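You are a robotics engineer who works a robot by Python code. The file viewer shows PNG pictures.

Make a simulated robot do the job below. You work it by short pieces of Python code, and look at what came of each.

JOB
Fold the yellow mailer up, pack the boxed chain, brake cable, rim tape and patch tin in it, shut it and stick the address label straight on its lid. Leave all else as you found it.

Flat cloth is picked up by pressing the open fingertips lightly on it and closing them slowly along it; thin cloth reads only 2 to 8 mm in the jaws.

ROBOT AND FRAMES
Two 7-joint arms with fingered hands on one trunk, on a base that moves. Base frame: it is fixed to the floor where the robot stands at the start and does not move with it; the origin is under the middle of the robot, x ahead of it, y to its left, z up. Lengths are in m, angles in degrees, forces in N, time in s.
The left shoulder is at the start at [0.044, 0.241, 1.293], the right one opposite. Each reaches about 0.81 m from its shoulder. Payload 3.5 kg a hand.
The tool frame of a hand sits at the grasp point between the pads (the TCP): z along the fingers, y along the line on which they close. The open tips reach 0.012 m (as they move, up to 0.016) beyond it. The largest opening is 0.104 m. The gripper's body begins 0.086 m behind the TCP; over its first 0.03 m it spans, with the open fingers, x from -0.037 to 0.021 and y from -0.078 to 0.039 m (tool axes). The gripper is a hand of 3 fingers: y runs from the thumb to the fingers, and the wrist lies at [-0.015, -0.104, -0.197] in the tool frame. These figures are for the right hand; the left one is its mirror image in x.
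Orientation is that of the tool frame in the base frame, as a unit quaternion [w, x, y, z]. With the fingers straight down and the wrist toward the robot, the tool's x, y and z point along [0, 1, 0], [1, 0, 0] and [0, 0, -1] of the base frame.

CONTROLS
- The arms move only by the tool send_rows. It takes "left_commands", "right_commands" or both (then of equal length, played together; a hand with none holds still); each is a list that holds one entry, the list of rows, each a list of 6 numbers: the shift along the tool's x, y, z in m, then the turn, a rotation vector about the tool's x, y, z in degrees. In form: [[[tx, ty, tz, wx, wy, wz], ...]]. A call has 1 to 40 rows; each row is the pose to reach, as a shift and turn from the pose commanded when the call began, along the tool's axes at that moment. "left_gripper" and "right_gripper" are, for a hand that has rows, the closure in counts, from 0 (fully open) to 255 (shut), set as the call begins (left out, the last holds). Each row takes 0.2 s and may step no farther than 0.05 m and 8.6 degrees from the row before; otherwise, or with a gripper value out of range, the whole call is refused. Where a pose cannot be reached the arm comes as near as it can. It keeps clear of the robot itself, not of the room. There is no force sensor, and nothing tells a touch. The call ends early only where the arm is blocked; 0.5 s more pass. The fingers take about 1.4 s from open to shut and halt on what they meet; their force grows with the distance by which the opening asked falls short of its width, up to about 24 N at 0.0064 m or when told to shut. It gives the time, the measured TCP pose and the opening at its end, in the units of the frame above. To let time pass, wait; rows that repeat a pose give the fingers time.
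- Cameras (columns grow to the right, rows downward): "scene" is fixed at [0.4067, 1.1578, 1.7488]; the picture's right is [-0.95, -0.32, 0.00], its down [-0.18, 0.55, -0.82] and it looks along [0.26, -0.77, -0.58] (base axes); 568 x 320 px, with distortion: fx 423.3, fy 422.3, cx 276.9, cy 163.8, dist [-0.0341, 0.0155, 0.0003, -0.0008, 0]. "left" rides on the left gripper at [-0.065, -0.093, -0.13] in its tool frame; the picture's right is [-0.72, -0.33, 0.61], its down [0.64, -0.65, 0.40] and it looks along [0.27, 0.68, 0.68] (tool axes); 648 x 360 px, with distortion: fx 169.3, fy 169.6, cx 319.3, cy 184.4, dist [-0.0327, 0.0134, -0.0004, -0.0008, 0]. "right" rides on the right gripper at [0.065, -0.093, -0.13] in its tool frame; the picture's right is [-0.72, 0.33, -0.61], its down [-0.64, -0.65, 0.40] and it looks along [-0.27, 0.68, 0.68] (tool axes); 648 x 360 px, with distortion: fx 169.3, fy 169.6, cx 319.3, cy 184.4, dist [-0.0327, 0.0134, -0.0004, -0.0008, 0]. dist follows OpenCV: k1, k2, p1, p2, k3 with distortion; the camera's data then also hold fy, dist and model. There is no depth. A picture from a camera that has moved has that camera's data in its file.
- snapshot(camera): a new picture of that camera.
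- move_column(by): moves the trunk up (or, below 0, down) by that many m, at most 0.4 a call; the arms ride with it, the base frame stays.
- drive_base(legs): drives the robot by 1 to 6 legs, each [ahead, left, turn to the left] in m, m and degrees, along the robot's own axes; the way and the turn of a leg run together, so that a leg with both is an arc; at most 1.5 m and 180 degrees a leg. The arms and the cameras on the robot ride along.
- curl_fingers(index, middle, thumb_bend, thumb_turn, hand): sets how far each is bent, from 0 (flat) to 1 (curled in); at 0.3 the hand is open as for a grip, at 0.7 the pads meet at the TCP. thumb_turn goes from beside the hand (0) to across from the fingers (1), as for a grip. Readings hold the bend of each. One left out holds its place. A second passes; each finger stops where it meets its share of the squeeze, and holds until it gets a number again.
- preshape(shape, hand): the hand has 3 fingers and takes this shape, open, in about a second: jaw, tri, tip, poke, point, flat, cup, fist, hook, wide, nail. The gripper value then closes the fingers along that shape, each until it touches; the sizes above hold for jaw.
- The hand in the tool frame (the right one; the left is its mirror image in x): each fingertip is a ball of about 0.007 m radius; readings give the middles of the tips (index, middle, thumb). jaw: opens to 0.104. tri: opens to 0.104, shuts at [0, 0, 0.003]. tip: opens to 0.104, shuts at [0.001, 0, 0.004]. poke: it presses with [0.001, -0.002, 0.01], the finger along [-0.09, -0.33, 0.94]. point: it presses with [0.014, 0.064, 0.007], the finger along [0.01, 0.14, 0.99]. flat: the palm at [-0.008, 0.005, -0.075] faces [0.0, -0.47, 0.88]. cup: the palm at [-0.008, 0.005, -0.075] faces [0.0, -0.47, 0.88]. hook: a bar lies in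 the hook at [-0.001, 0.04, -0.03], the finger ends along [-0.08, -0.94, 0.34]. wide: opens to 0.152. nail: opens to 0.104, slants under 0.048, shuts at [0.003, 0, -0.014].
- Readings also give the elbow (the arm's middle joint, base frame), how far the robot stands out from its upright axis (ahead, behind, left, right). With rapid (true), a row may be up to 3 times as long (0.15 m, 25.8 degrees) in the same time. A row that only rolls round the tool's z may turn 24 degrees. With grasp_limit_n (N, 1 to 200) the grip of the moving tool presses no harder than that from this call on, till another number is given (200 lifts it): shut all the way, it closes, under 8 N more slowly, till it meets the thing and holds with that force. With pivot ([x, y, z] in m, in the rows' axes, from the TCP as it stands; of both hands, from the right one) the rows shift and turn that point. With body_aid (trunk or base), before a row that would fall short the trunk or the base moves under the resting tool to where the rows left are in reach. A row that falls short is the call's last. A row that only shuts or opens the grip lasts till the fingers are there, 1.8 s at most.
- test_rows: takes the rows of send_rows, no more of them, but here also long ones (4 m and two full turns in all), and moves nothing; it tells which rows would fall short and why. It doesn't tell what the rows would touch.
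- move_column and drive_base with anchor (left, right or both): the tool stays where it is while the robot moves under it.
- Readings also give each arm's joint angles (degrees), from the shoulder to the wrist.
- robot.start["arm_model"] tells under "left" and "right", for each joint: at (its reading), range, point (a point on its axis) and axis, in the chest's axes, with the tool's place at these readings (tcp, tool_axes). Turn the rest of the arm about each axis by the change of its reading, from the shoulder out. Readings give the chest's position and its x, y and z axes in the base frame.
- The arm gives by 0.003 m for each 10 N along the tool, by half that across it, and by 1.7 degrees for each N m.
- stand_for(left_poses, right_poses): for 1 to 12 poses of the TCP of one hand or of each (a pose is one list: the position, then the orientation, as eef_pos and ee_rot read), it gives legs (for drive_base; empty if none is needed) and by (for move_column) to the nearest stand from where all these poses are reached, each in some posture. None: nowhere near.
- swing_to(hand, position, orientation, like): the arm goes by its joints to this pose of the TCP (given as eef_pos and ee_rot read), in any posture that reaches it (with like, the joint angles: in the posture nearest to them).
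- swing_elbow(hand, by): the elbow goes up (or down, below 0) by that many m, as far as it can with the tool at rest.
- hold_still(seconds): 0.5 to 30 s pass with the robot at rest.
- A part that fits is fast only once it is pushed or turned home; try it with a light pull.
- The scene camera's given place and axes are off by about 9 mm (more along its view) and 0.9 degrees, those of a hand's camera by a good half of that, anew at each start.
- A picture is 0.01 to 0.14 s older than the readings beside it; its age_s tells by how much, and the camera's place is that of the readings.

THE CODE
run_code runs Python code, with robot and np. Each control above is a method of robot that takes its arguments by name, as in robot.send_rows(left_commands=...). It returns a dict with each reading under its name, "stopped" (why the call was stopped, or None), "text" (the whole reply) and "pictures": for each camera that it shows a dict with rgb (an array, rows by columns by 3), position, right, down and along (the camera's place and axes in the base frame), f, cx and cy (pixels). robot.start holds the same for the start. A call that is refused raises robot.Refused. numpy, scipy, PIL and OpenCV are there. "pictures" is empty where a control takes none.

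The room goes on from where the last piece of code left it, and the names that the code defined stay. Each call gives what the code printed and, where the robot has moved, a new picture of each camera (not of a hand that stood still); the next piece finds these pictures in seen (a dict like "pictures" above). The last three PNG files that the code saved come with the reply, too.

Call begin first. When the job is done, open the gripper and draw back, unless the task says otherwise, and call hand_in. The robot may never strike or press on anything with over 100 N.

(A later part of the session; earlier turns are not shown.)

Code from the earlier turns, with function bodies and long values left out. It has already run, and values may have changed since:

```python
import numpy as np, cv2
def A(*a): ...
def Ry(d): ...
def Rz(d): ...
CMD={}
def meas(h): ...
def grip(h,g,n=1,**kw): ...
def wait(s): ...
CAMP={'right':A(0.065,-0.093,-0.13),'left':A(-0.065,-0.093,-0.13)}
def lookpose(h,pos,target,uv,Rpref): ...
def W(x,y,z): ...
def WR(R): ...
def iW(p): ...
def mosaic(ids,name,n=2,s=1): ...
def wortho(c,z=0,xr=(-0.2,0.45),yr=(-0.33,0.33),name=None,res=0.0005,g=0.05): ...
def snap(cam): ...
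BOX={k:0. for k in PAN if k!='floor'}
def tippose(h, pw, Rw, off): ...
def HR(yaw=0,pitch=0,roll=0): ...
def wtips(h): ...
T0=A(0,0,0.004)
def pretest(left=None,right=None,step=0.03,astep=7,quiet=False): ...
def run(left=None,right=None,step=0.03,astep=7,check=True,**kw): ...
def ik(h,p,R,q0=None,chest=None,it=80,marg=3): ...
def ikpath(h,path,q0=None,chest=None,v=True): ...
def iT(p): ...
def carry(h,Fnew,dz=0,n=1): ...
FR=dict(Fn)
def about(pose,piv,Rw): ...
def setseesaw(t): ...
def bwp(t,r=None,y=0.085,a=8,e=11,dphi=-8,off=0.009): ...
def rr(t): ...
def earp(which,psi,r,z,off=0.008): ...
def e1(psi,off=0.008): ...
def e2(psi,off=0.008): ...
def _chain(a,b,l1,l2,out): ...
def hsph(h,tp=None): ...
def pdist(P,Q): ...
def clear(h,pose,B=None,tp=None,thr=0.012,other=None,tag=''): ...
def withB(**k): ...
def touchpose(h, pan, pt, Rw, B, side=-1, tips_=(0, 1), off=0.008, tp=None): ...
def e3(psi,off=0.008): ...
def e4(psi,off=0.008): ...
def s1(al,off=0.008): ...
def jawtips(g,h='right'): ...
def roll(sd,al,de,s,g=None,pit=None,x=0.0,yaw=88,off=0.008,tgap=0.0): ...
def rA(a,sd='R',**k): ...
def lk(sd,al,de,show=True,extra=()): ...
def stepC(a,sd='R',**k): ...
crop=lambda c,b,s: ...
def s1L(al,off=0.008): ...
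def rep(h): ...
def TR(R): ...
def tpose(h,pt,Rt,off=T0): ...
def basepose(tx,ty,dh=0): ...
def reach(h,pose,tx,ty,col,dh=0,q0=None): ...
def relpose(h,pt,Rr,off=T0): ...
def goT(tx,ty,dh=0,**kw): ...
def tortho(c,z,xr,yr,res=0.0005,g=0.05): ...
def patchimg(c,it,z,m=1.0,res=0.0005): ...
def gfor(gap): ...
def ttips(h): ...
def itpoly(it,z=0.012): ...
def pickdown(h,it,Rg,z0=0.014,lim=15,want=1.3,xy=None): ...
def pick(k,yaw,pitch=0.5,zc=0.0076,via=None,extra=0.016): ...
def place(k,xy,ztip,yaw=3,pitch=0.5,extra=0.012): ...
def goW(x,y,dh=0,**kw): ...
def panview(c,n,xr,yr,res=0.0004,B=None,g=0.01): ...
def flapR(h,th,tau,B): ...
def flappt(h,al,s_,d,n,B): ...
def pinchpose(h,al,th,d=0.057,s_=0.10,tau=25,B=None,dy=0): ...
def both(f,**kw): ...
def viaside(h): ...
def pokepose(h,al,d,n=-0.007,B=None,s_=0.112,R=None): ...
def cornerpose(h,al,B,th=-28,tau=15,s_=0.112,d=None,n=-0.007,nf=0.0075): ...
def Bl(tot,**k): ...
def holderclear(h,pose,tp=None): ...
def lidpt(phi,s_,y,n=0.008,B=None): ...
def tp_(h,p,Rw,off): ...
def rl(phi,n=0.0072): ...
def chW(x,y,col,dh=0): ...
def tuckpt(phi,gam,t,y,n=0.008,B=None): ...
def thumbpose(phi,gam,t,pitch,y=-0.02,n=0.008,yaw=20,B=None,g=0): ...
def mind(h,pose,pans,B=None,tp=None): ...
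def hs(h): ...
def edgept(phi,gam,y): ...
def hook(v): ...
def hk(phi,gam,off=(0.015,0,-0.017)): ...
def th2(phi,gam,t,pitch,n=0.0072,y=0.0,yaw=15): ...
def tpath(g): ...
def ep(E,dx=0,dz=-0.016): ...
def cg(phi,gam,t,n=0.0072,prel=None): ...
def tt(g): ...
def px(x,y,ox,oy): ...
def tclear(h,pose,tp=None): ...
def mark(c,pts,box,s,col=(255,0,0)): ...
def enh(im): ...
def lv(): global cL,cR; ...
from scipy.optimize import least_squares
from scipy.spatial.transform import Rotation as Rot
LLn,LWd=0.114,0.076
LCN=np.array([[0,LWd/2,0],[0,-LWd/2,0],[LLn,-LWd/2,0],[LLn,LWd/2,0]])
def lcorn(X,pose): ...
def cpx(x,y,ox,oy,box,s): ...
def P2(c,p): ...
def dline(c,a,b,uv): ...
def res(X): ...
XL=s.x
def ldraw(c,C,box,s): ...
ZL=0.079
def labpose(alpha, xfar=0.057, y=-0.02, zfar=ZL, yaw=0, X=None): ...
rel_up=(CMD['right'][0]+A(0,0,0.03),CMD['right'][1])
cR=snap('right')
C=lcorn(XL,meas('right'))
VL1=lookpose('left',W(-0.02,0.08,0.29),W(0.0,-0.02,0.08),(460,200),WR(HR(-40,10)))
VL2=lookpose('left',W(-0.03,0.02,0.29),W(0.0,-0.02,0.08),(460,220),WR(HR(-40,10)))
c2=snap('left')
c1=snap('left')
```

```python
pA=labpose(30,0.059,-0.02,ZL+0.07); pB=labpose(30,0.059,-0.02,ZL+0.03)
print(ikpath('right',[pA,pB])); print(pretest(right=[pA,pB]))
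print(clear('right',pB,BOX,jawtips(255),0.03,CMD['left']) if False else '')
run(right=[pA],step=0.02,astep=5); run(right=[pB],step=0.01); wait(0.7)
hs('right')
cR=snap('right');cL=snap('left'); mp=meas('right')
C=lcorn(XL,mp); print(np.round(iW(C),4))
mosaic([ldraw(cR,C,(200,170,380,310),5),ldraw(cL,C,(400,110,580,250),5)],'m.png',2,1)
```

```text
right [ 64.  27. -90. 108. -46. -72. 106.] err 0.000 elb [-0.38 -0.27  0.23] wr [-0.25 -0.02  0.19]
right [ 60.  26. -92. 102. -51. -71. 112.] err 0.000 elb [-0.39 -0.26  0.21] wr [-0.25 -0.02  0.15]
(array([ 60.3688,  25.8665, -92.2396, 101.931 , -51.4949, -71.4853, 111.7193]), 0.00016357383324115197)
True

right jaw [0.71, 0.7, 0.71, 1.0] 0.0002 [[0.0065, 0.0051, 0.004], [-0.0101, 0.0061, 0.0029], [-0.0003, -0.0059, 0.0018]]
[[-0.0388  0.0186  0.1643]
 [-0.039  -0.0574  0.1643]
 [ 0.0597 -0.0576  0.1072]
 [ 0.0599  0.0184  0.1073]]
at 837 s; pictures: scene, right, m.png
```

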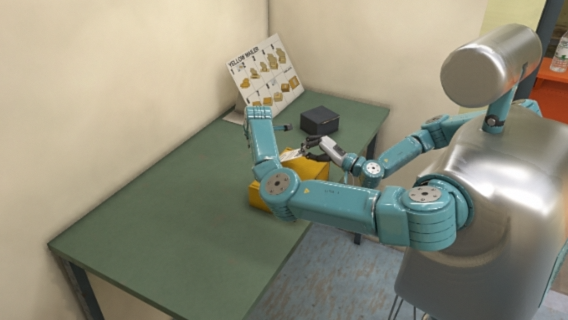

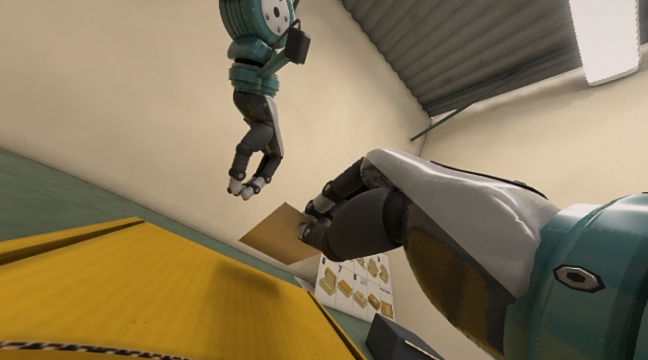

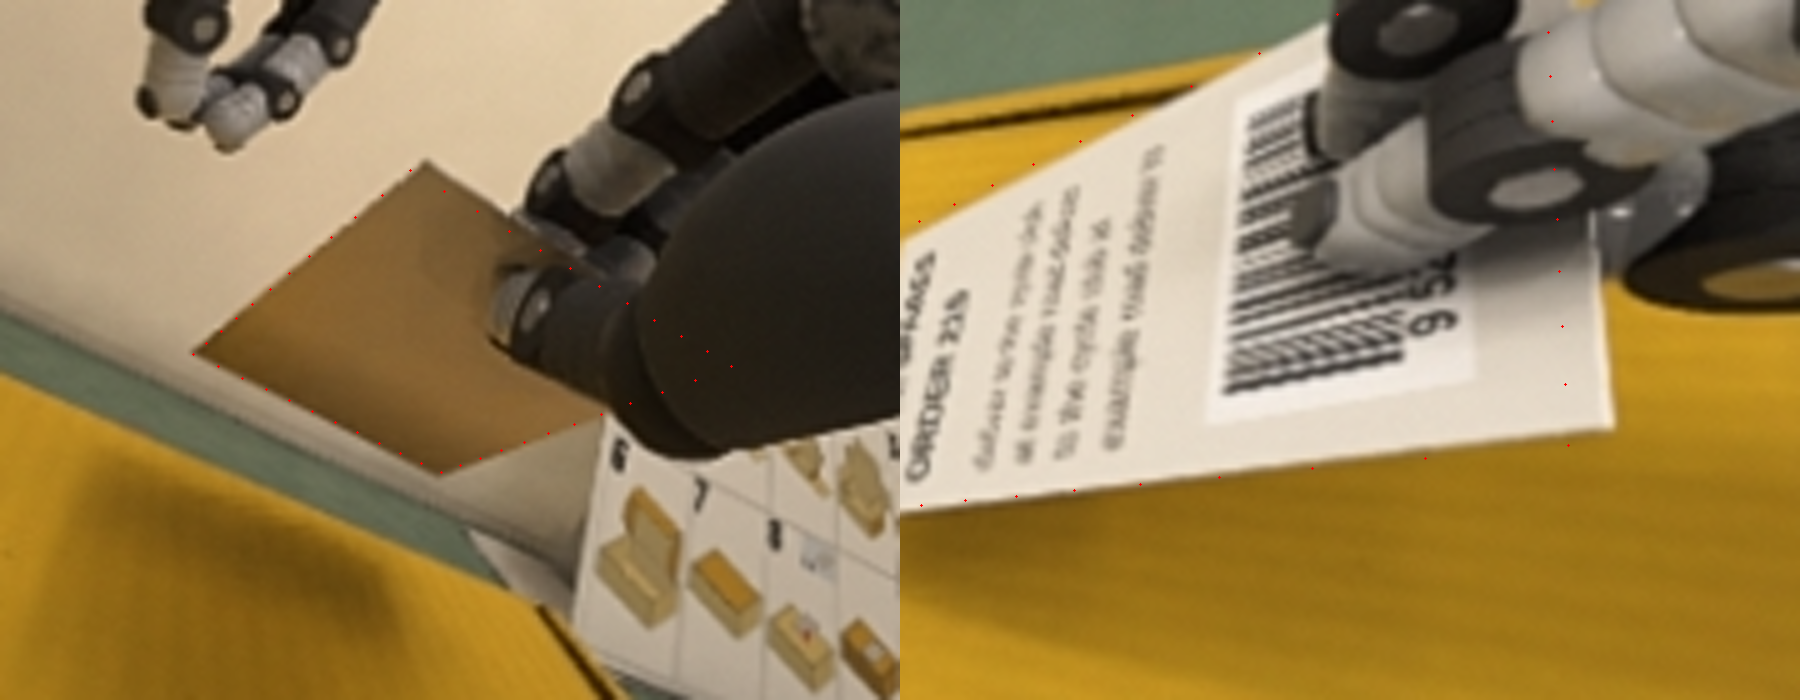

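```python
print(np.round(cR['position']-(mp[0]+mp[1]@CAMP['right']),4), np.round(CMD['right'][0]-mp[0],4))
print({k:v for k,v in cR.items() if k!='rgb'})
mosaic([crop(cR,(230,190,330,280),9),crop(cL,(370,100,570,280),4.5)],'m.png',2,1)
```

```text
[ 0.0044 -0.0047  0.0109] [-0.001  -0.0004  0.0017]
{'position': array([0.5503, 0.176 , 1.0001]), 'right': array([-0.5874, -0.6622,  0.4654]), 'down': array([-0.0342, -0.5542, -0.8317]), 'along': array([ 0.8086, -0.5044,  0.3028]), 'f': 169.3, 'cx': 319.3, 'cy': 184.4, 'fy': 169.6, 'dist': array([-0.0327,  0.0134, -0.0004, -0.0008,  0.    ]), 'model': 'radial', 'age_s': 0.042, 'cam': 'right', 'tp': array([0.6836, 0.0787, 1.0097]), 'tR': array([[ 0.2259,  0.3914,  0.8921],
       [ 0.9667, -0.2032, -0.1557],
       [ 0.1203,  0.8975, -0.4242]]), 'tips': array([[ 0.0065,  0.0051,  0.004 ],
       [-0.0101,  0.0061,  0.0029],
       [-0.0003, -0.0059,  0.0018]]), 'id': 429, 'raw': {'position': array([0.5458, 0.1798, 0.9907]), 'right': array([-0.5829, -0.6653,  0.4665]), 'down': array([-0.0385, -0.5508, -0.8337]), 'along': array([ 0.8117, -0.5039,  0.2954]), 'f': 169.3, 'cx': 319.3, 'cy': 184.4, 'fy': 169.6, 'dist': array([-0.0327,  0.0134, -0.0004, -0.0008,  0.    ]), 'model': 'radial', 'age_s': 0.042, 'rgb': array([[[186, 167, 140],
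        [186, 166, 139],
        [187, 165, 138],
        ...,
        [ 92,  90,  84],
        [ 89,  86,  81],
        [ 87,  83,  79]],

       [[185, 166, 138],
        [187, 167, 139],
        [188, 167, 139],
        ...,
        [ 91,  89,  83],
        [ 89,  86,  82],
        [ 85,  81,  78]],

       [[186, 166, 139],
        [186, 167, 139],
        [187, 167, 139],
        ...,
        [ 91,  89,  84],
        [ 88,  86,  81],
        [ 85,  83,  79]],

       ...,

       [[135,  94,  19],
        [135,  94,  19],
        [135,  95,  19],
        ...,
        [ 41,  61,  54],
        [ 41,  61,  53],
        [ 41,  60,  53]],

       [[135,  95,  19],
        [134,  94,  19],
        [136,  95,  19],
        ...,
        [ 40,  59,  53],
        [ 42,  60,  53],
        [ 43,  62,  54]],

       [[134,  94,  18],
        [135,  94,  19],
        [134,  92,  17],
        ...,
        [ 39,  59,  53],
        [ 42,  60,  53],
        [ 42,  60,  52]]], shape=(360, 648, 3), dtype=uint8), 'cam': 'right', 'tp': array([0.6836, 0.0787, 1.0097]), 'tR': array([[ 0.2259,  0.3914,  0.8921],
       [ 0.9667, -0.2032, -0.1557],
       [ 0.1203,  0.8975, -0.4242]]), 'tips': array([[ 0.0065,  0.0051,  0.004 ],
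       [-0.0101,  0.0061,  0.0029],
       [-0.0003, -0.0059,  0.0018]]), 'id': 429}}
at 837 s; pictures: m.png
```

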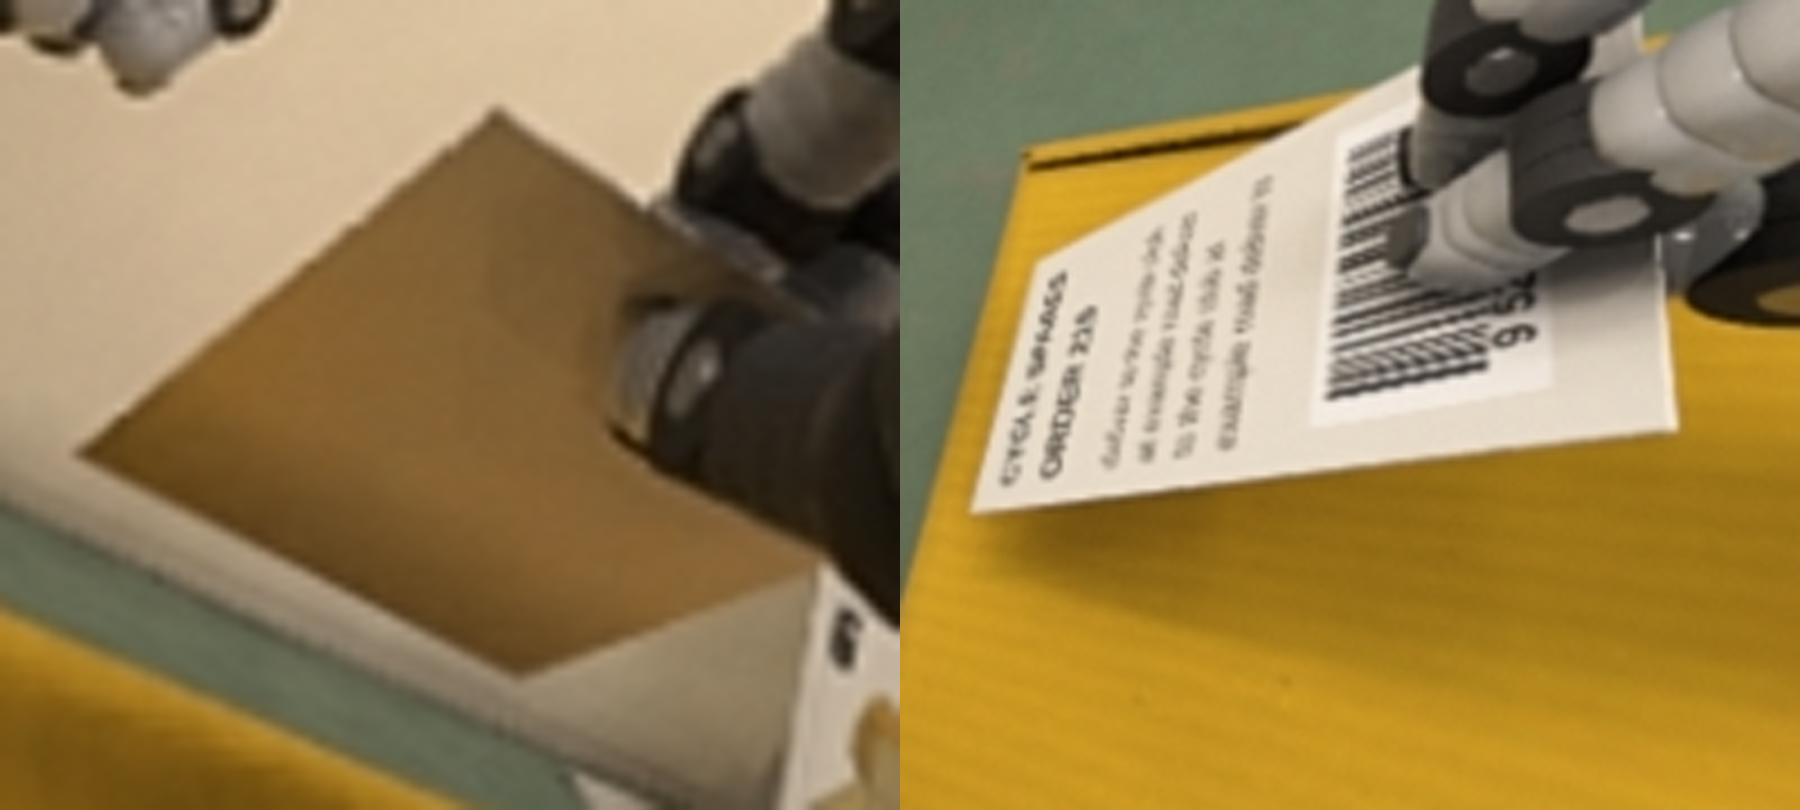

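```python
def fitlab(obs,eobs,X0,pose,dims=False):
    def res(X):
        global LCN
        if dims: LCN=np.array([[0,X[7]/2,0],[0,-X[7]/2,0],[X[6],-X[7]/2,0],[X[6],X[7]/2,0]])
        C=lcorn(X[:6],pose);r=[]
        for c,i,u in obs: r+=list(P2(c,C[i])[0]-u)
        for c,(i,j),u in eobs: r.append(dline(c,C[i],C[j],u))
        return r
    s=least_squares(res,np.r_[X0,LLn,LWd] if dims else X0,diff_step=None);res(s.x);print(np.round(s.fun,2));return s.x
def labrep(C):
    w=iW(C);d=(w[2]+w[3]-w[0]-w[1])/2;e=(w[0]+w[3]-w[1]-w[2])/2
    print(np.round(w,4),'\nyaw long',round(np.degrees(np.arctan2(d[1],d[0])),2),'yaw short',round(np.degrees(np.arctan2(-e[0],e[1])),2),'slope',round(np.degrees(np.arcsin(-d[2]/np.linalg.norm(d))),1),'roll',round(np.degrees(np.arcsin(e[2]/np.linalg.norm(e))),1))
bR=(230,190);bL=(370,100)
obs=[(cR,0,cpx(497,106,0,0,bR,9)),(cR,3,cpx(76,453,0,0,bR,9)),(cR,2,cpx(522,680,0,0,bR,9)),(cL,0,cpx(1678,430,900,0,bL,4.5)),(cL,3,cpx(971,514,900,0,bL,4.5)),(cL,2,cpx(1037,263,900,0,bL,4.5))]
eobs=[(cR,(1,2),cpx(815,567,0,0,bR,9)),(cL,(1,2),cpx(1415,66,900,0,bL,4.5)),(cL,(0,1),cpx(1640,25,900,0,bL,4.5))]
pose=(cR['tp'],cR['tR'])
X=fitlab(obs,eobs,XL,pose,True);print(X);labrep(lcorn(X[:6],pose))
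LCN=np.array([[0,LWd/2,0],[0,-LWd/2,0],[LLn,-LWd/2,0],[LLn,LWd/2,0]])
X=fitlab(obs,eobs,XL,pose);print(X,XL);labrep(lcorn(X,pose))
print(iW(pose[0]),iW(CMD['right'][0]))
```

```text
[ 0.08  0.04 -0.22  0.01 -0.17 -0.28 -0.13 -0.02  0.08  0.03  0.01 -0.13  0.14 -0.02 -0.14]
[-0.0011  0.0022 -0.0122 -1.2042 -1.0802 -1.3424  0.113   0.0757]
[[-0.041   0.0178  0.1671]
 [-0.0405 -0.0579  0.1654]
 [ 0.0561 -0.056   0.1067]
 [ 0.0556  0.0197  0.1084]] 
yaw long 1.12 yaw short 0.37 slope 31.3 roll 1.2
[ 0.07 -0.08 -0.45  0.35 -0.27  0.01 -0.11 -0.01 -0.37  0.05 -0.36 -0.11  0.28 -0.31 -0.36]
[-0.0012  0.0024 -0.0123 -1.2027 -1.0797 -1.3447] [-0.0007  0.0012 -0.0097 -1.2246 -1.1019 -1.3556]
[[-0.041   0.0179  0.1672]
 [-0.0406 -0.0581  0.1656]
 [ 0.0567 -0.0564  0.1062]
 [ 0.0563  0.0196  0.1078]] 
yaw long 1.03 yaw short 0.31 slope 31.4 roll 1.2
[-0.0306 -0.0184  0.1592] [-0.0315 -0.019   0.1609]
at 837 s; pictures: none, as the robot has not moved
```

```python
XL=X.copy(); LLn=0.1135
LCN=np.array([[0,LWd/2,0],[0,-LWd/2,0],[LLn,-LWd/2,0],[LLn,LWd/2,0]])
# offset between the commanded and the measured pose (sag)
dp=CMD['right'][0]-pose[0]; dR=CMD['right'][1]@pose[1].T; print(np.round(dp,4),np.degrees(Rot.from_matrix(dR).as_rotvec()))
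def cmdof(p): return p[0]+dp*0.7,dR@p[1]
ZL=0.0795
p1=cmdof(labpose(31.4,0.0585,-0.02,ZL+0.008)); p2=cmdof(labpose(31.4,0.0585,-0.02,ZL))
run(right=[p1],step=0.006); wait(0.5)
def lv2(name='m.png'):
    global cR,cL
    cR=snap('right');cL=snap('left'); C=lcorn(XL,(cR['tp'],cR['tR'])); labrep(C); hs('right')
    mosaic([ldraw(cR,C,(220,190,340,310),7),ldraw(cL,C,(370,110,550,290),7*120/180)],name,2,1)
lv2()
```

```text
[-0.001  -0.0004  0.0017] [-0.02   -0.0215  0.1456]
[[-0.0388  0.0172  0.1475]
 [-0.0383 -0.0588  0.1474]
 [ 0.0588 -0.058   0.0886]
 [ 0.0583  0.018   0.0887]] 
yaw long 0.42 yaw short 0.38 slope 31.2 roll 0.1
right jaw [0.7, 0.7, 0.7, 1.0] 0.0002 [[0.0065, 0.0051, 0.004], [-0.0101, 0.0061, 0.0029], [0.0011, -0.0057, 0.0028]]
at 839 s; pictures: scene, right, m.png
```

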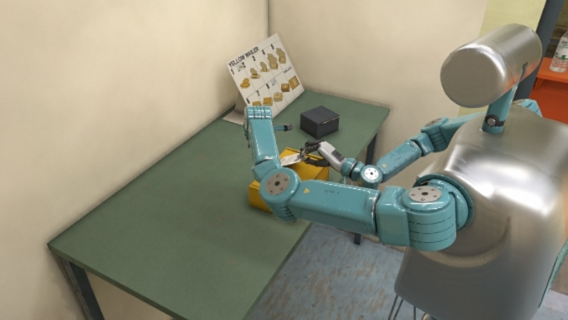

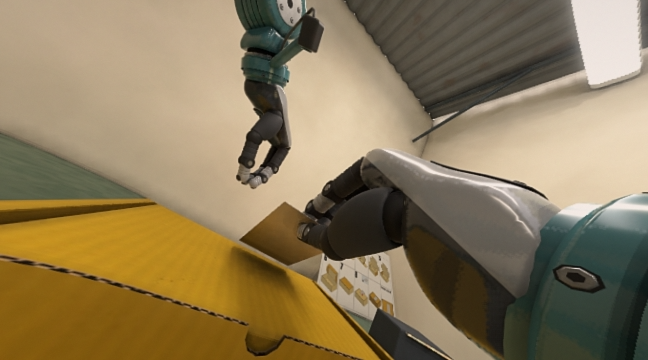

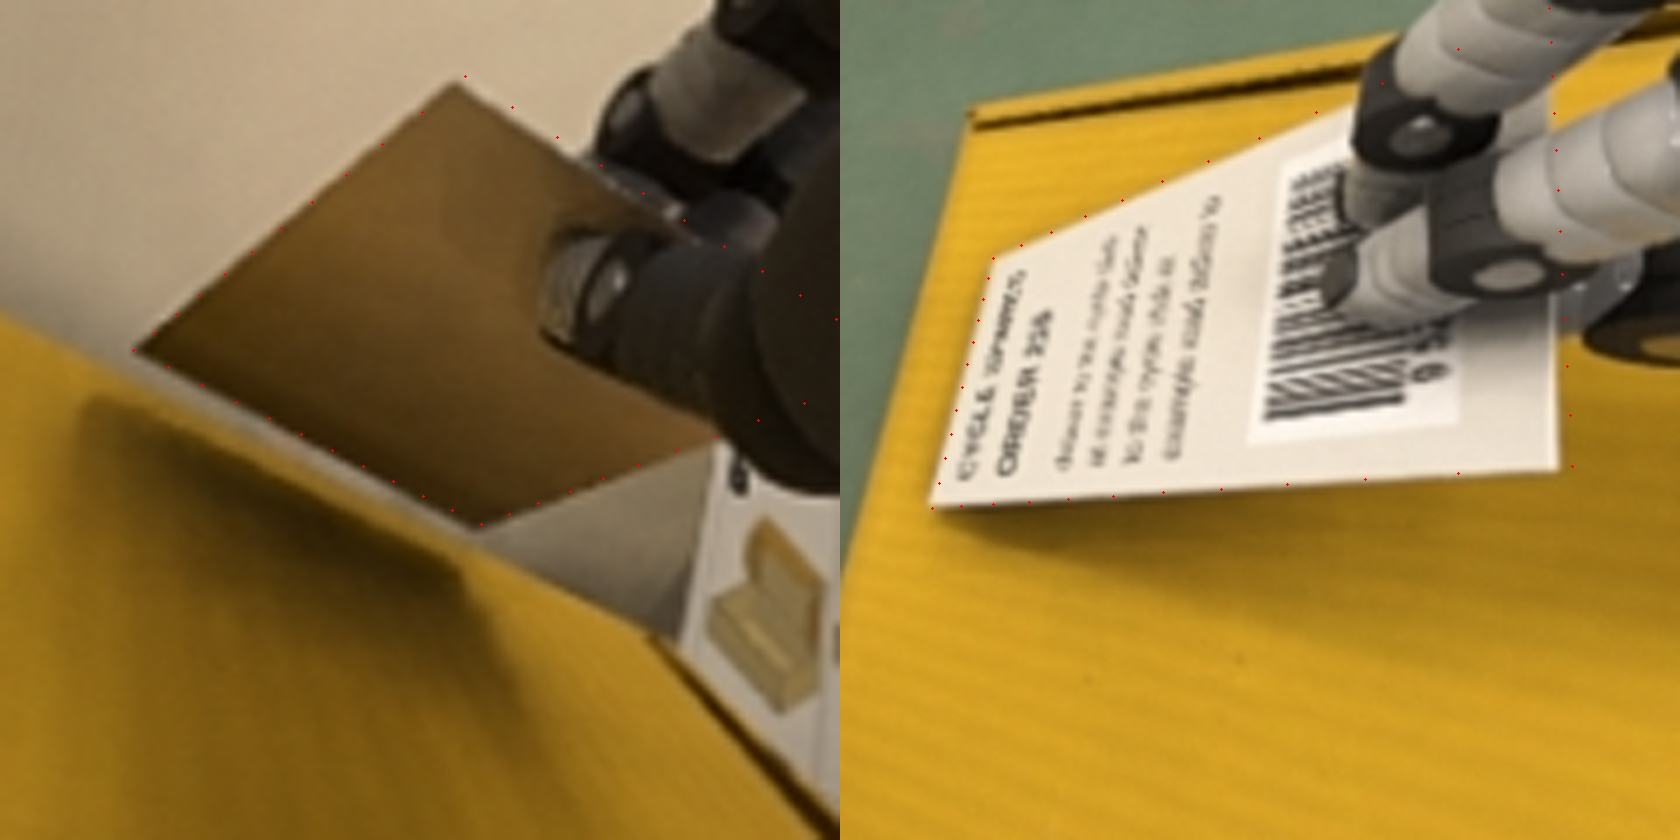

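```python
PT=A(0,0,0.003)
R_t=WR(Rz(-0.3))@WR(np.eye(3)).T@p2[1]
pin0=iW(p2[0]+p2[1]@PT); far=A(0.0585,-0.02,ZL); dv=pin0-far; dpin=np.hypot(dv[0],dv[2]); a0=np.degrees(np.arctan2(dv[2],-dv[0])); print(pin0,dpin,a0)
def arcpose(al,dpitch=0,dy=0,dyaw=0,dx=0):
    pin=far+A(-dpin*np.cos(np.radians(al))+dx,dv[1]+dy,dpin*np.sin(np.radians(al)))
    Wm=WR(np.eye(3)); R=Wm@Rz(dyaw)@Ry(-dpitch)@Wm.T@R_t
    return W(*pin)-R@PT,R
run(right=[arcpose(a0)],step=0.003)
run(right=[arcpose(a,0) for a in (28,25,22,20)],step=0.004)
wait(0.6)
lv2()
```

```text
[-0.0261 -0.0189  0.1313] 0.09921182539734656 31.506138259504862
[[-0.0458  0.0182  0.1212]
 [-0.046  -0.0578  0.1212]
 [ 0.0511 -0.0581  0.0623]
 [ 0.0513  0.0179  0.0624]] 
yaw long -0.13 yaw short -0.15 slope 31.2 roll 0.0
right jaw [0.71, 0.7, 0.7, 1.0] 0.0002 [[0.0065, 0.0051, 0.004], [-0.0101, 0.0061, 0.0029], [0.0011, -0.0057, 0.0028]]
at 842 s; pictures: scene, right, m.png
```

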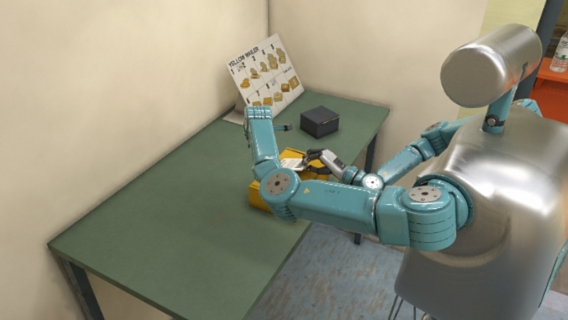

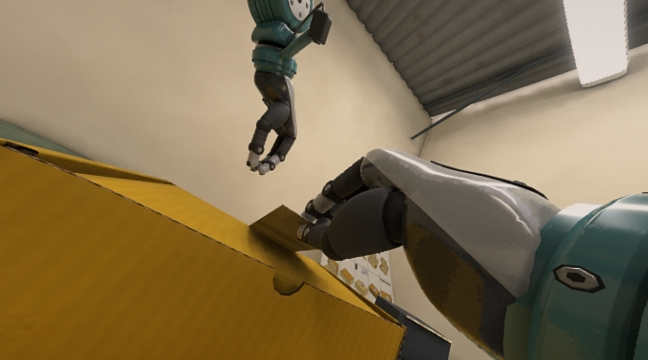

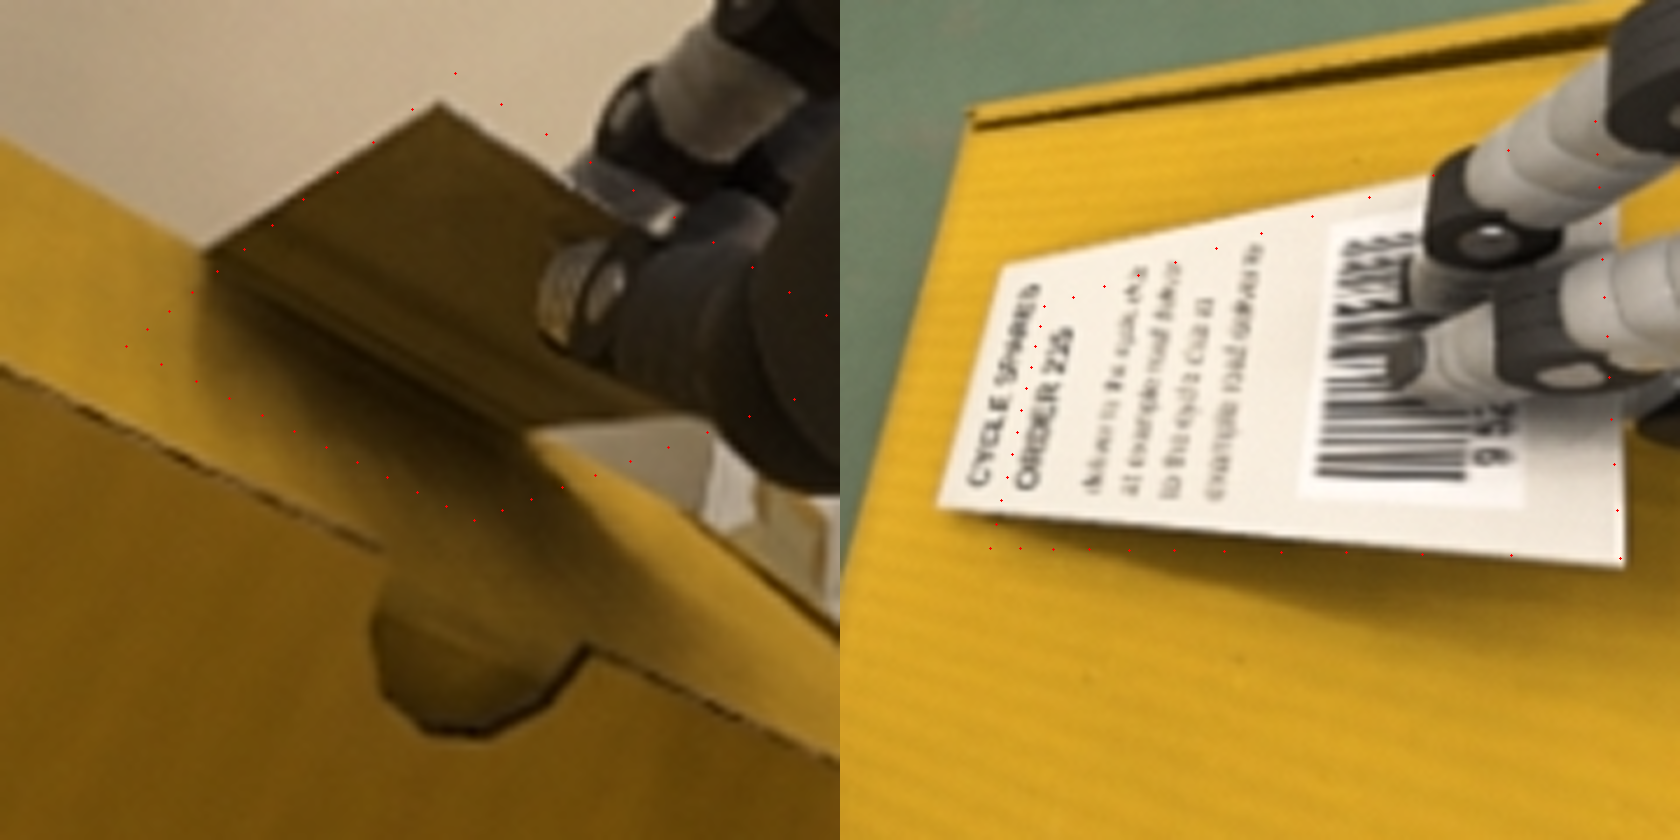

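```python
bR=(220,190);bL=(370,110);sL=7*120/180
obs=[(cR,0,cpx(441,100,0,0,bR,7)),(cR,3,cpx(200,253,0,0,bR,7)),(cR,2,cpx(525,428,0,0,bR,7)),(cL,0,cpx(1624,567,840,0,bL,sL)),(cL,3,cpx(937,506,840,0,bL,sL)),(cL,2,cpx(1003,266,840,0,bL,sL))]
eobs=[(cR,(1,2),cpx(690,416,0,0,bR,7)),(cL,(1,2),cpx(1425,176,840,0,bL,sL)),(cL,(0,1),cpx(1618,215,840,0,bL,sL))]
pose=(cR['tp'],cR['tR']);XL=fitlab(obs,eobs,XL,pose);labrep(lcorn(XL,pose))
print(np.round(iW(pose[0]+pose[1]@PT),4),np.round(wtips('right'),4))
for al,dpi in ((20,0),(17,-1.5),(14,-3),(12,-5)):
    ps=arcpose(al,dpi); nm,P,r=hsph('right',jawtips(255)); Pw=iW(ps[0]+P@ps[1].T)
    d=np.hypot(np.maximum(0,-0.082-Pw[:,0]),np.maximum(0,Pw[:,2]-0.081))-r; i=d.argmin(); print(al,nm[i],round(d[i],4),np.round(Pw[i],3),np.round(np.degrees(np.arccos(-ps[1][2,2])),1))
```

```text
[-0.03  0.17 -0.06  0.02 -0.52  0.4  -0.02 -0.02 -0.45  0.03  0.01 -0.23 -0.3  -0.24 -0.25]
[[-0.0466  0.018   0.1175]
 [-0.0489 -0.058   0.1171]
 [ 0.0585 -0.061   0.0806]
 [ 0.0608  0.0149  0.081 ]] 
yaw long -1.61 yaw short -1.72 slope 18.8 roll 0.3
[-0.033  -0.0184  0.1127] [[-0.0296 -0.0125  0.1176]
 [-0.031  -0.0291  0.1173]
 [-0.0355 -0.0166  0.1078]]
20 th1 0.0159 [-0.088 -0.008  0.108] 64.9
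17 th1 0.013 [-0.09  -0.008  0.105] 63.4
14 th2 0.0095 [-0.072 -0.012  0.1  ] 61.9
12 thT 0.0065 [-0.042 -0.018  0.095] 59.9
at 842 s; pictures: none, as the robot has not moved
```

```python
run(right=[arcpose(18,-1,0,1.0),arcpose(16,-2,0,1.8),arcpose(14,-3,0,2.4)],step=0.003)
wait(0.6)
lv2()
```

```text
[[-0.0508  0.0173  0.1096]
 [-0.0498 -0.0587  0.1094]
 [ 0.0557 -0.0572  0.0675]
 [ 0.0547  0.0188  0.0677]] 
yaw long 0.81 yaw short 0.76 slope 21.6 roll 0.1
right jaw [0.71, 0.71, 0.69, 1.0] 0.0003 [[0.0065, 0.0051, 0.004], [-0.0101, 0.0061, 0.0029], [0.0011, -0.0071, 0.0013]]
at 844 s; pictures: scene, right, m.png
```

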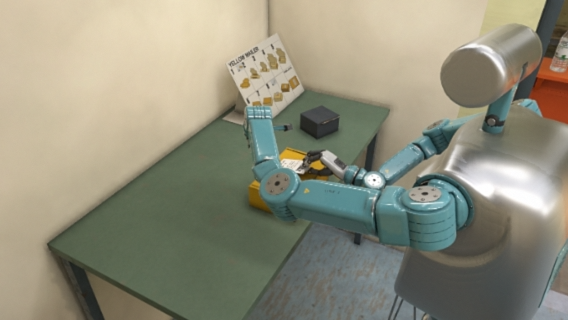

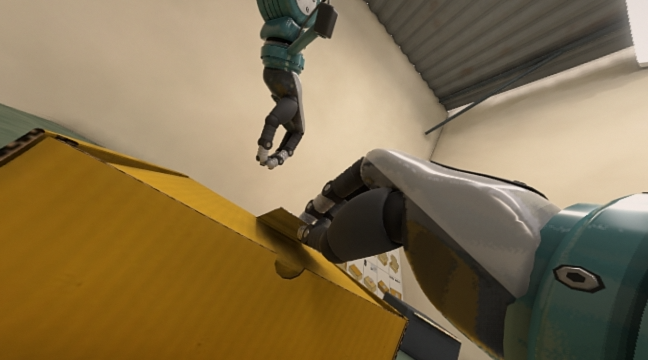

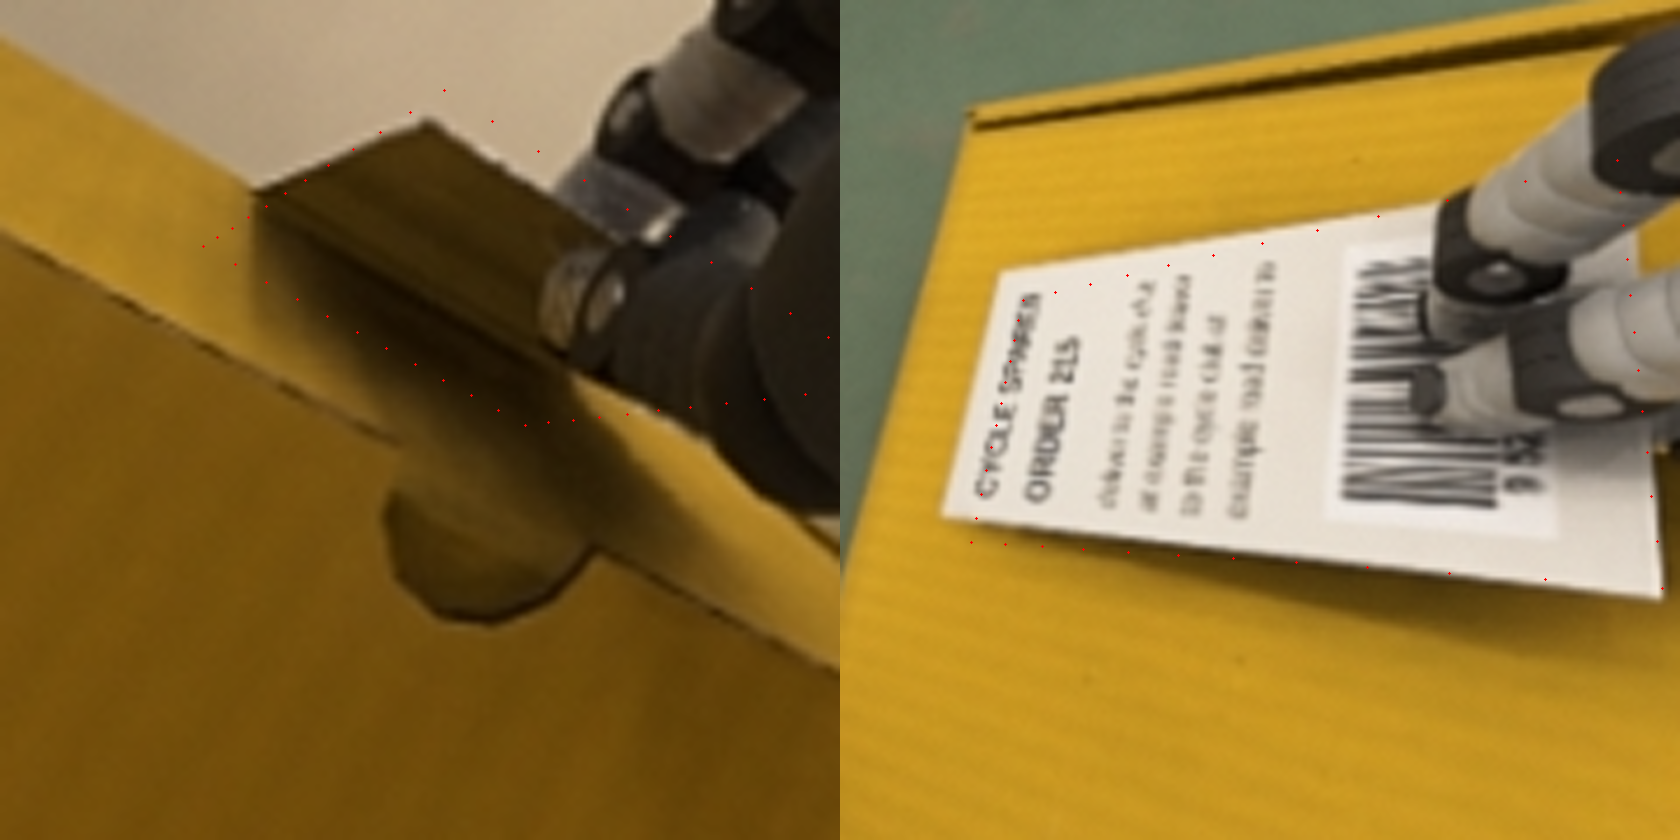

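```python
obs=[(cR,0,cpx(430,119,0,0,bR,7)),(cR,3,cpx(250,192,0,0,bR,7)),(cL,0,cpx(1663,598,840,0,bL,sL)),(cL,3,cpx(941,515,840,0,bL,sL)),(cL,2,cpx(1001,271,840,0,bL,sL))]
eobs=[(cL,(1,2),cpx(1440,201,840,0,bL,sL)),(cL,(0,1),cpx(1638,245,840,0,bL,sL)),(cR,(0,1),cpx(600,232,0,0,bR,7))]
pose=(cR['tp'],cR['tR']);XL=fitlab(obs,eobs,XL,pose);labrep(lcorn(XL,pose))
print(np.round(wtips('right'),4))
hs('left')
for yw,pt in ((-90,0),(-90,15),(-70,10),(-50,10),(-40,0),(-20,0),(0,0)):
    ps=tippose('left',A(0.05,-0.02,0.089),HR(yw,pt),T0)
    q,e=ik('left',*ps)[:2]
    nm,P,r=hsph('left',jawtips(240,'left'));Pl=ps[0]+P@ps[1].T
    n2,P_,r2=hsph('right',jawtips(230));Pr=CMD['right'][0]+P_@CMD['right'][1].T
    D=np.linalg.norm(Pl[:,None]-Pr[None],axis=2)-r[:,None]-r2[None];i,j=np.unravel_index(D.argmin(),D.shape)
    print(yw,pt,np.round(q),round(e,4),nm[i],n2[j],round(D.min(),3),np.round(iW(ps[0]+jawtips(240,'left')@ps[1].T),3).tolist(),np.round(iW(ps[0]+ps[1]@CAMP['left']),2))
```

```text
[-0.39  0.18  0.1  -0.01  0.16 -0.21  0.01 -0.06  0.16 -0.06  0.2   0.2   0.37]
[[-0.0516  0.0172  0.1056]
 [-0.0519 -0.0588  0.1056]
 [ 0.0587 -0.0593  0.0802]
 [ 0.0591  0.0167  0.0802]] 
yaw long -0.27 yaw short -0.28 slope 12.9 roll 0.0
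[[-0.0325 -0.0123  0.1088]
 [-0.0332 -0.029   0.1086]
 [-0.0407 -0.0167  0.0989]]
left jaw [0.68, 0.68, 0.67, 1.0] 0.0075 [[-0.006, 0.011, 0.0044], [0.0112, 0.0096, 0.0021], [-0.0002, -0.0098, 0.0032]]
-90 0 [ 84.  -9. -58.  11.  88. -64. -66.] 0.0163 ind2 midT 0.059 [[0.044, -0.029, 0.089], [0.061, -0.029, 0.089], [0.05, -0.011, 0.09]] [-0.02  0.07  0.22]
-90 15 [ 80.  -5. -50.  11.  98. -62. -79.] 0.0052 ind2 midT 0.059 [[0.044, -0.029, 0.091], [0.061, -0.029, 0.091], [0.05, -0.011, 0.088]] [-0.02  0.1   0.19]
-70 10 [ 73.   8. -62.  49.  77. -49. -28.] 0.0001 th1 indT 0.049 [[0.047, -0.03, 0.091], [0.063, -0.025, 0.091], [0.047, -0.011, 0.088]] [-0.05  0.07  0.2 ]
-50 10 [ 72.  12. -68.  63.  50. -47.  15.] 0.0001 cam ind1 0.034 [[0.051, -0.031, 0.091], [0.064, -0.02, 0.091], [0.044, -0.013, 0.088]] [-0.07  0.03  0.2 ]
-40 0 [ 77.   4. -70.  53.  50. -58.  23.] 0.0001 cam ind1 0.038 [[0.053, -0.03, 0.089], [0.064, -0.017, 0.089], [0.043, -0.014, 0.09]] [-0.06 -0.01  0.22]
-20 0 [ 77.   1. -72.  53.  37. -66.  49.] 0.0001 th1 indT 0.035 [[0.056, -0.029, 0.089], [0.062, -0.013, 0.089], [0.041, -0.017, 0.09]] [-0.06 -0.05  0.22]
0 0 [ 78.  -6. -72.  45.  30. -75.  68.] 0.0001 th1 mid2 0.037 [[0.059, -0.026, 0.089], [0.059, -0.009, 0.089], [0.041, -0.02, 0.09]] [-0.04 -0.09  0.22]
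at 844 s; pictures: none, as the robot has not moved
```

```python
offL=(A(-0.006,0.011,0.0044)+A(-0.0002,-0.0098,0.0032))/2
RP=HR(-72,3)
def pinp(z,x=0.049,y=-0.021): return tp_('left',W(x,y,z),RP,offL)
path=[pinp(0.14),pinp(0.10)]
print(ikpath('left',path+[pinp(0.085)]))
run(left=path[:1],step=0.02); run(left=path[1:],step=0.01); wait(0.5)
print(np.round(wtips('left'),4)); rep('left')
cR=snap('right');cL=snap('left')
mosaic([crop(cR,(220,170,340,290),7),crop(cL,(290,150,470,330),sL)],'m.png',2,1)
```

```text
left [ 82.   3. -62.  41.  78. -60. -29.] err 0.000 elb [-0.18  0.28  0.32] wr [0.03 0.09 0.34]
left [ 79.   2. -62.  37.  78. -56. -33.] err 0.000 elb [-0.18  0.27  0.3 ] wr [0.03 0.09 0.3 ]
left [ 78.   1. -62.  34.  78. -55. -35.] err 0.000 elb [-0.19  0.27  0.3 ] wr [0.03 0.09 0.28]
(array([ 77.6882,   0.822 , -61.5628,  34.3949,  78.4561, -55.0377, -35.12  ]), 0.0001918673892067957)
[[ 0.05   -0.0311  0.0976]
 [ 0.0659 -0.0243  0.0999]
 [ 0.0491 -0.0095  0.0977]]
[ 0.5  0.7 -2.4] 0.0075 [[0.05, -0.0311, 0.0976], [0.0659, -0.0243, 0.0999], [0.0491, -0.0095, 0.0977]]
at 848 s; pictures: scene, left, m.png
```

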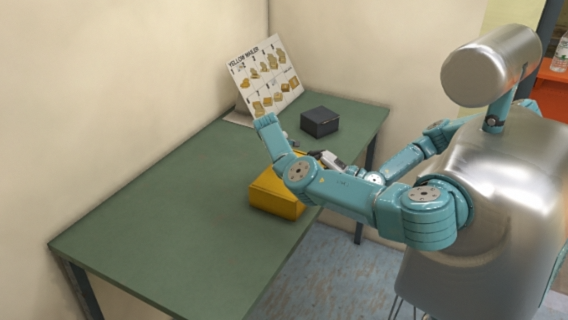

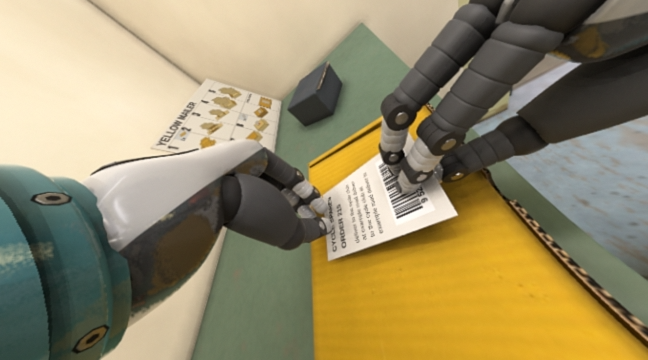

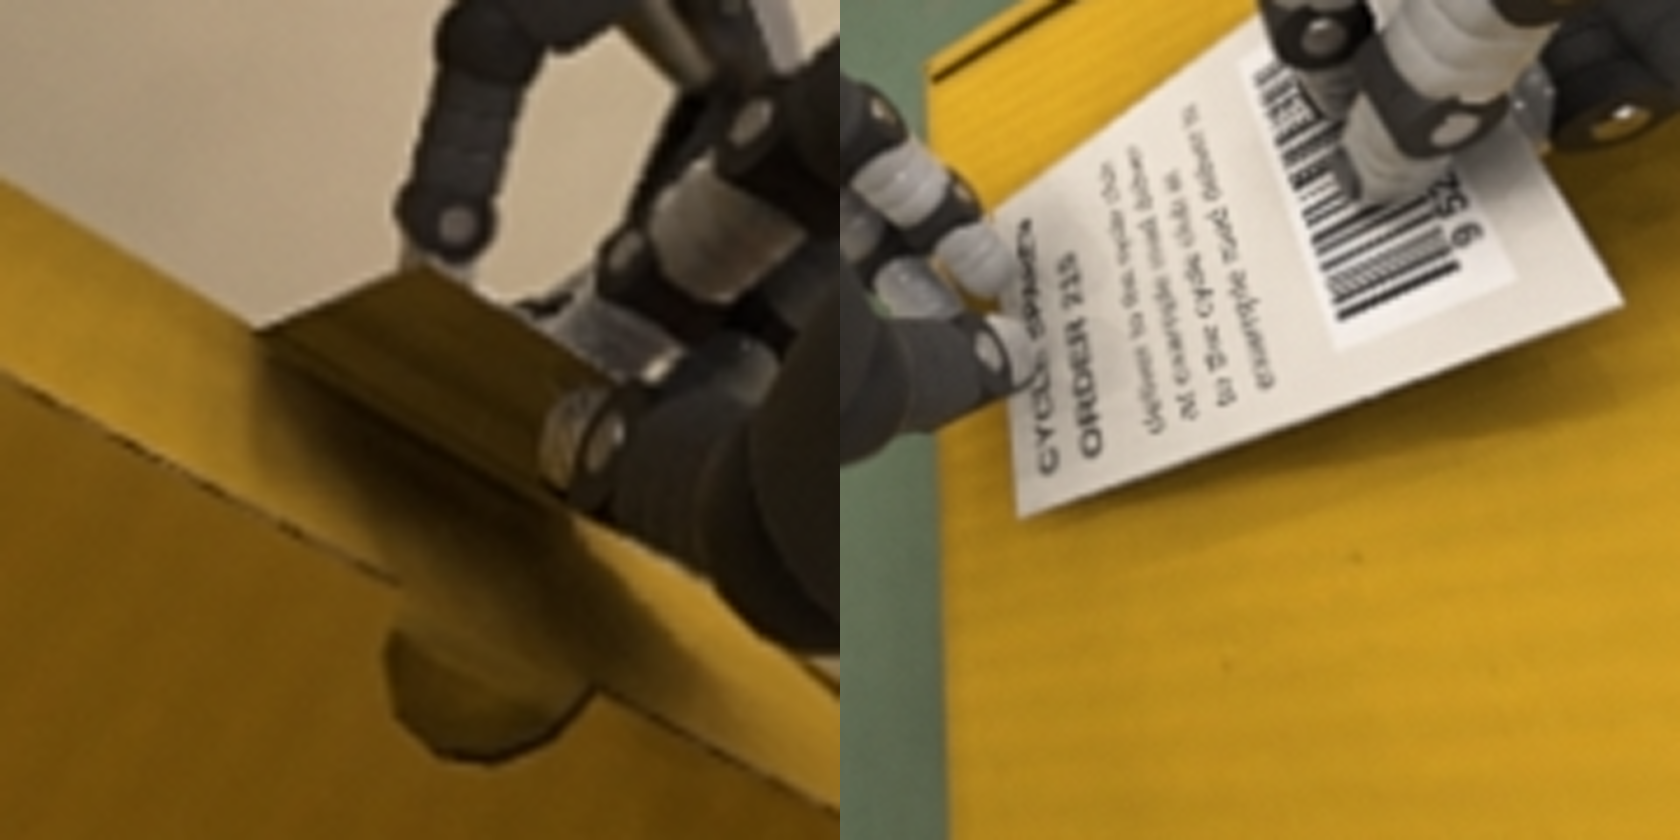

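```python
run(left=[pinp(0.094)],step=0.003); wait(0.5); rep('left')
run(left=[pinp(0.0895)],step=0.002); wait(0.5); rep('left'); hs('left'); hs('right')
cR=snap('right');cL=snap('left')
mosaic([crop(cR,(220,170,340,290),7),crop(cL,(290,150,470,330),sL)],'m.png',2,1)
```

```text
[ 0.4  1.2 -0.5] 0.0082 [[0.0499, -0.0306, 0.0935], [0.0658, -0.0238, 0.0958], [0.0487, -0.0081, 0.0943]]
[0.7 0.9 4.1] 0.0064 [[0.0502, -0.0309, 0.0936], [0.066, -0.0241, 0.0959], [0.0485, -0.008, 0.094]]
left jaw [0.68, 0.68, 0.68, 1.0] 0.0064 [[-0.006, 0.011, 0.0044], [0.0112, 0.0096, 0.0021], [-0.0005, -0.0112, 0.0028]]
right jaw [0.71, 0.71, 0.7, 1.0] 0.0002 [[0.0065, 0.0051, 0.004], [-0.0101, 0.0061, 0.0029], [0.0011, -0.0071, 0.0013]]
at 851 s; pictures: scene, left, m.png
```

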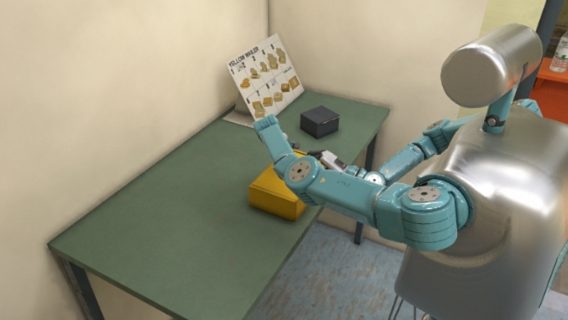

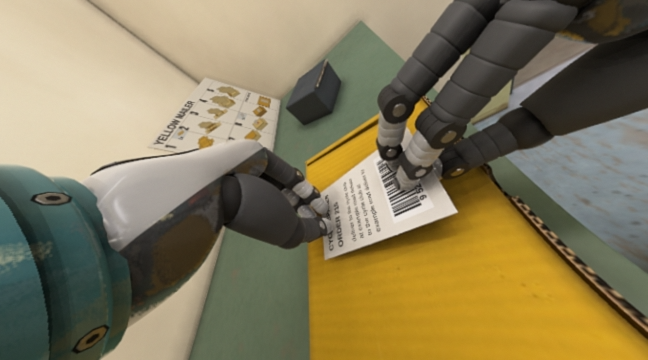

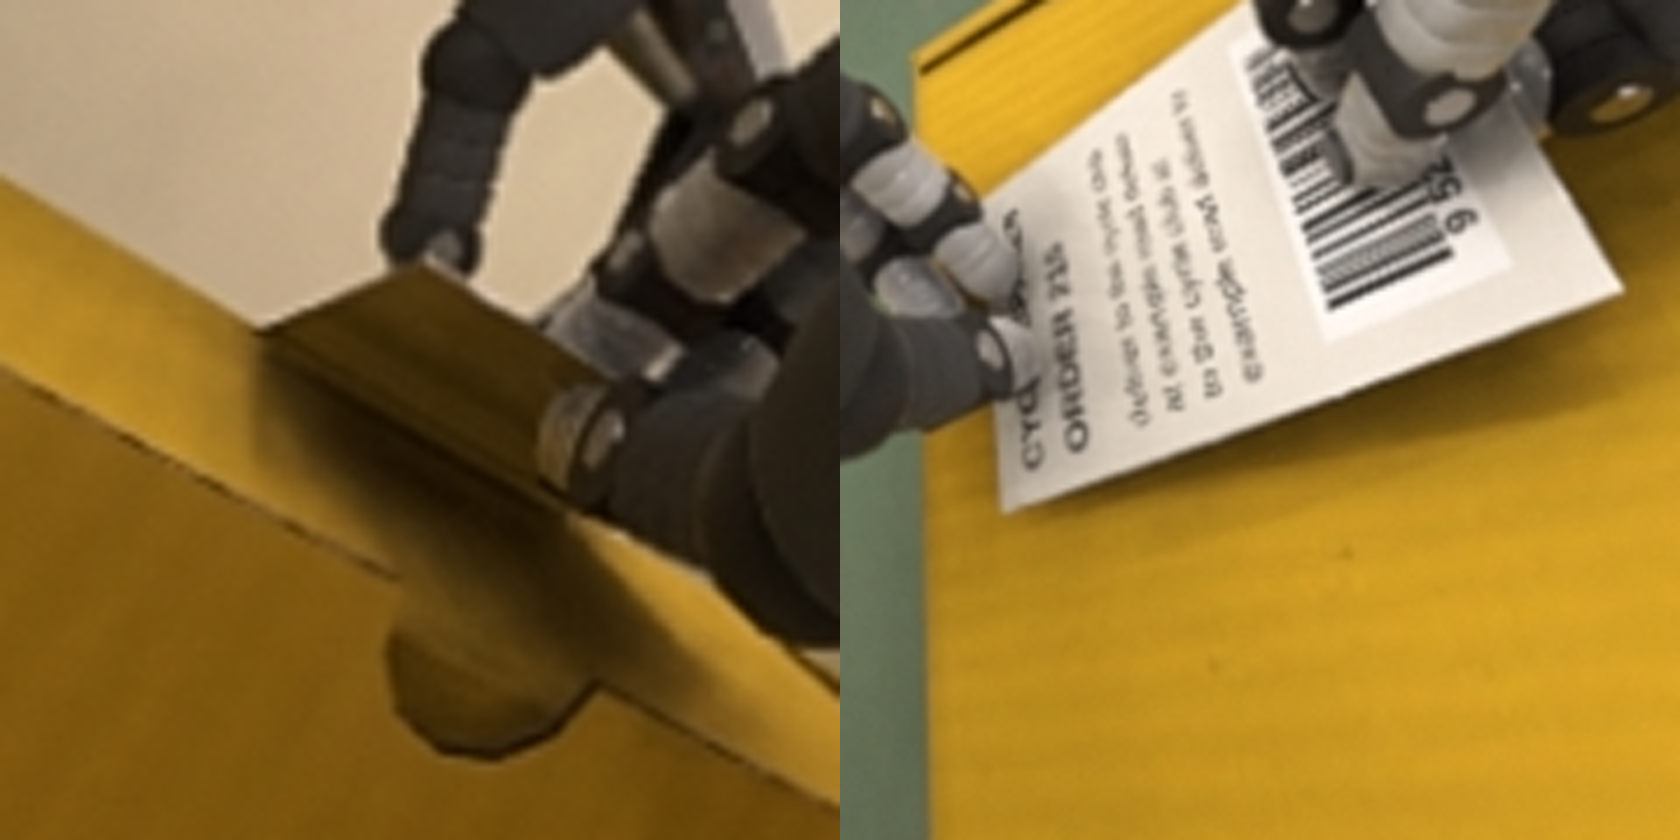

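```python
grip('right',222,2); wait(0.8)
print(np.round(wtips('right'),4)); hs('right'); rep('left')
cR=snap('right');cL=snap('left')
mosaic([crop(cR,(220,170,340,290),7),crop(cL,(300,130,480,310),sL)],'m.png',2,1)
```

```text
[[-0.0291 -0.0135  0.1166]
 [-0.0301 -0.0305  0.115 ]
 [-0.0439 -0.0173  0.0907]]
right jaw [0.65, 0.65, 0.65, 1.0] 0.0135 [[0.0065, 0.0141, 0.004], [-0.0106, 0.0138, 0.0033], [0.0001, -0.0153, 0.003]]
[ 0.4 -0.4  3.4] 0.0064 [[0.0499, -0.0322, 0.0929], [0.0658, -0.0255, 0.0952], [0.0483, -0.0094, 0.0933]]
at 853 s; pictures: scene, right, m.png
```

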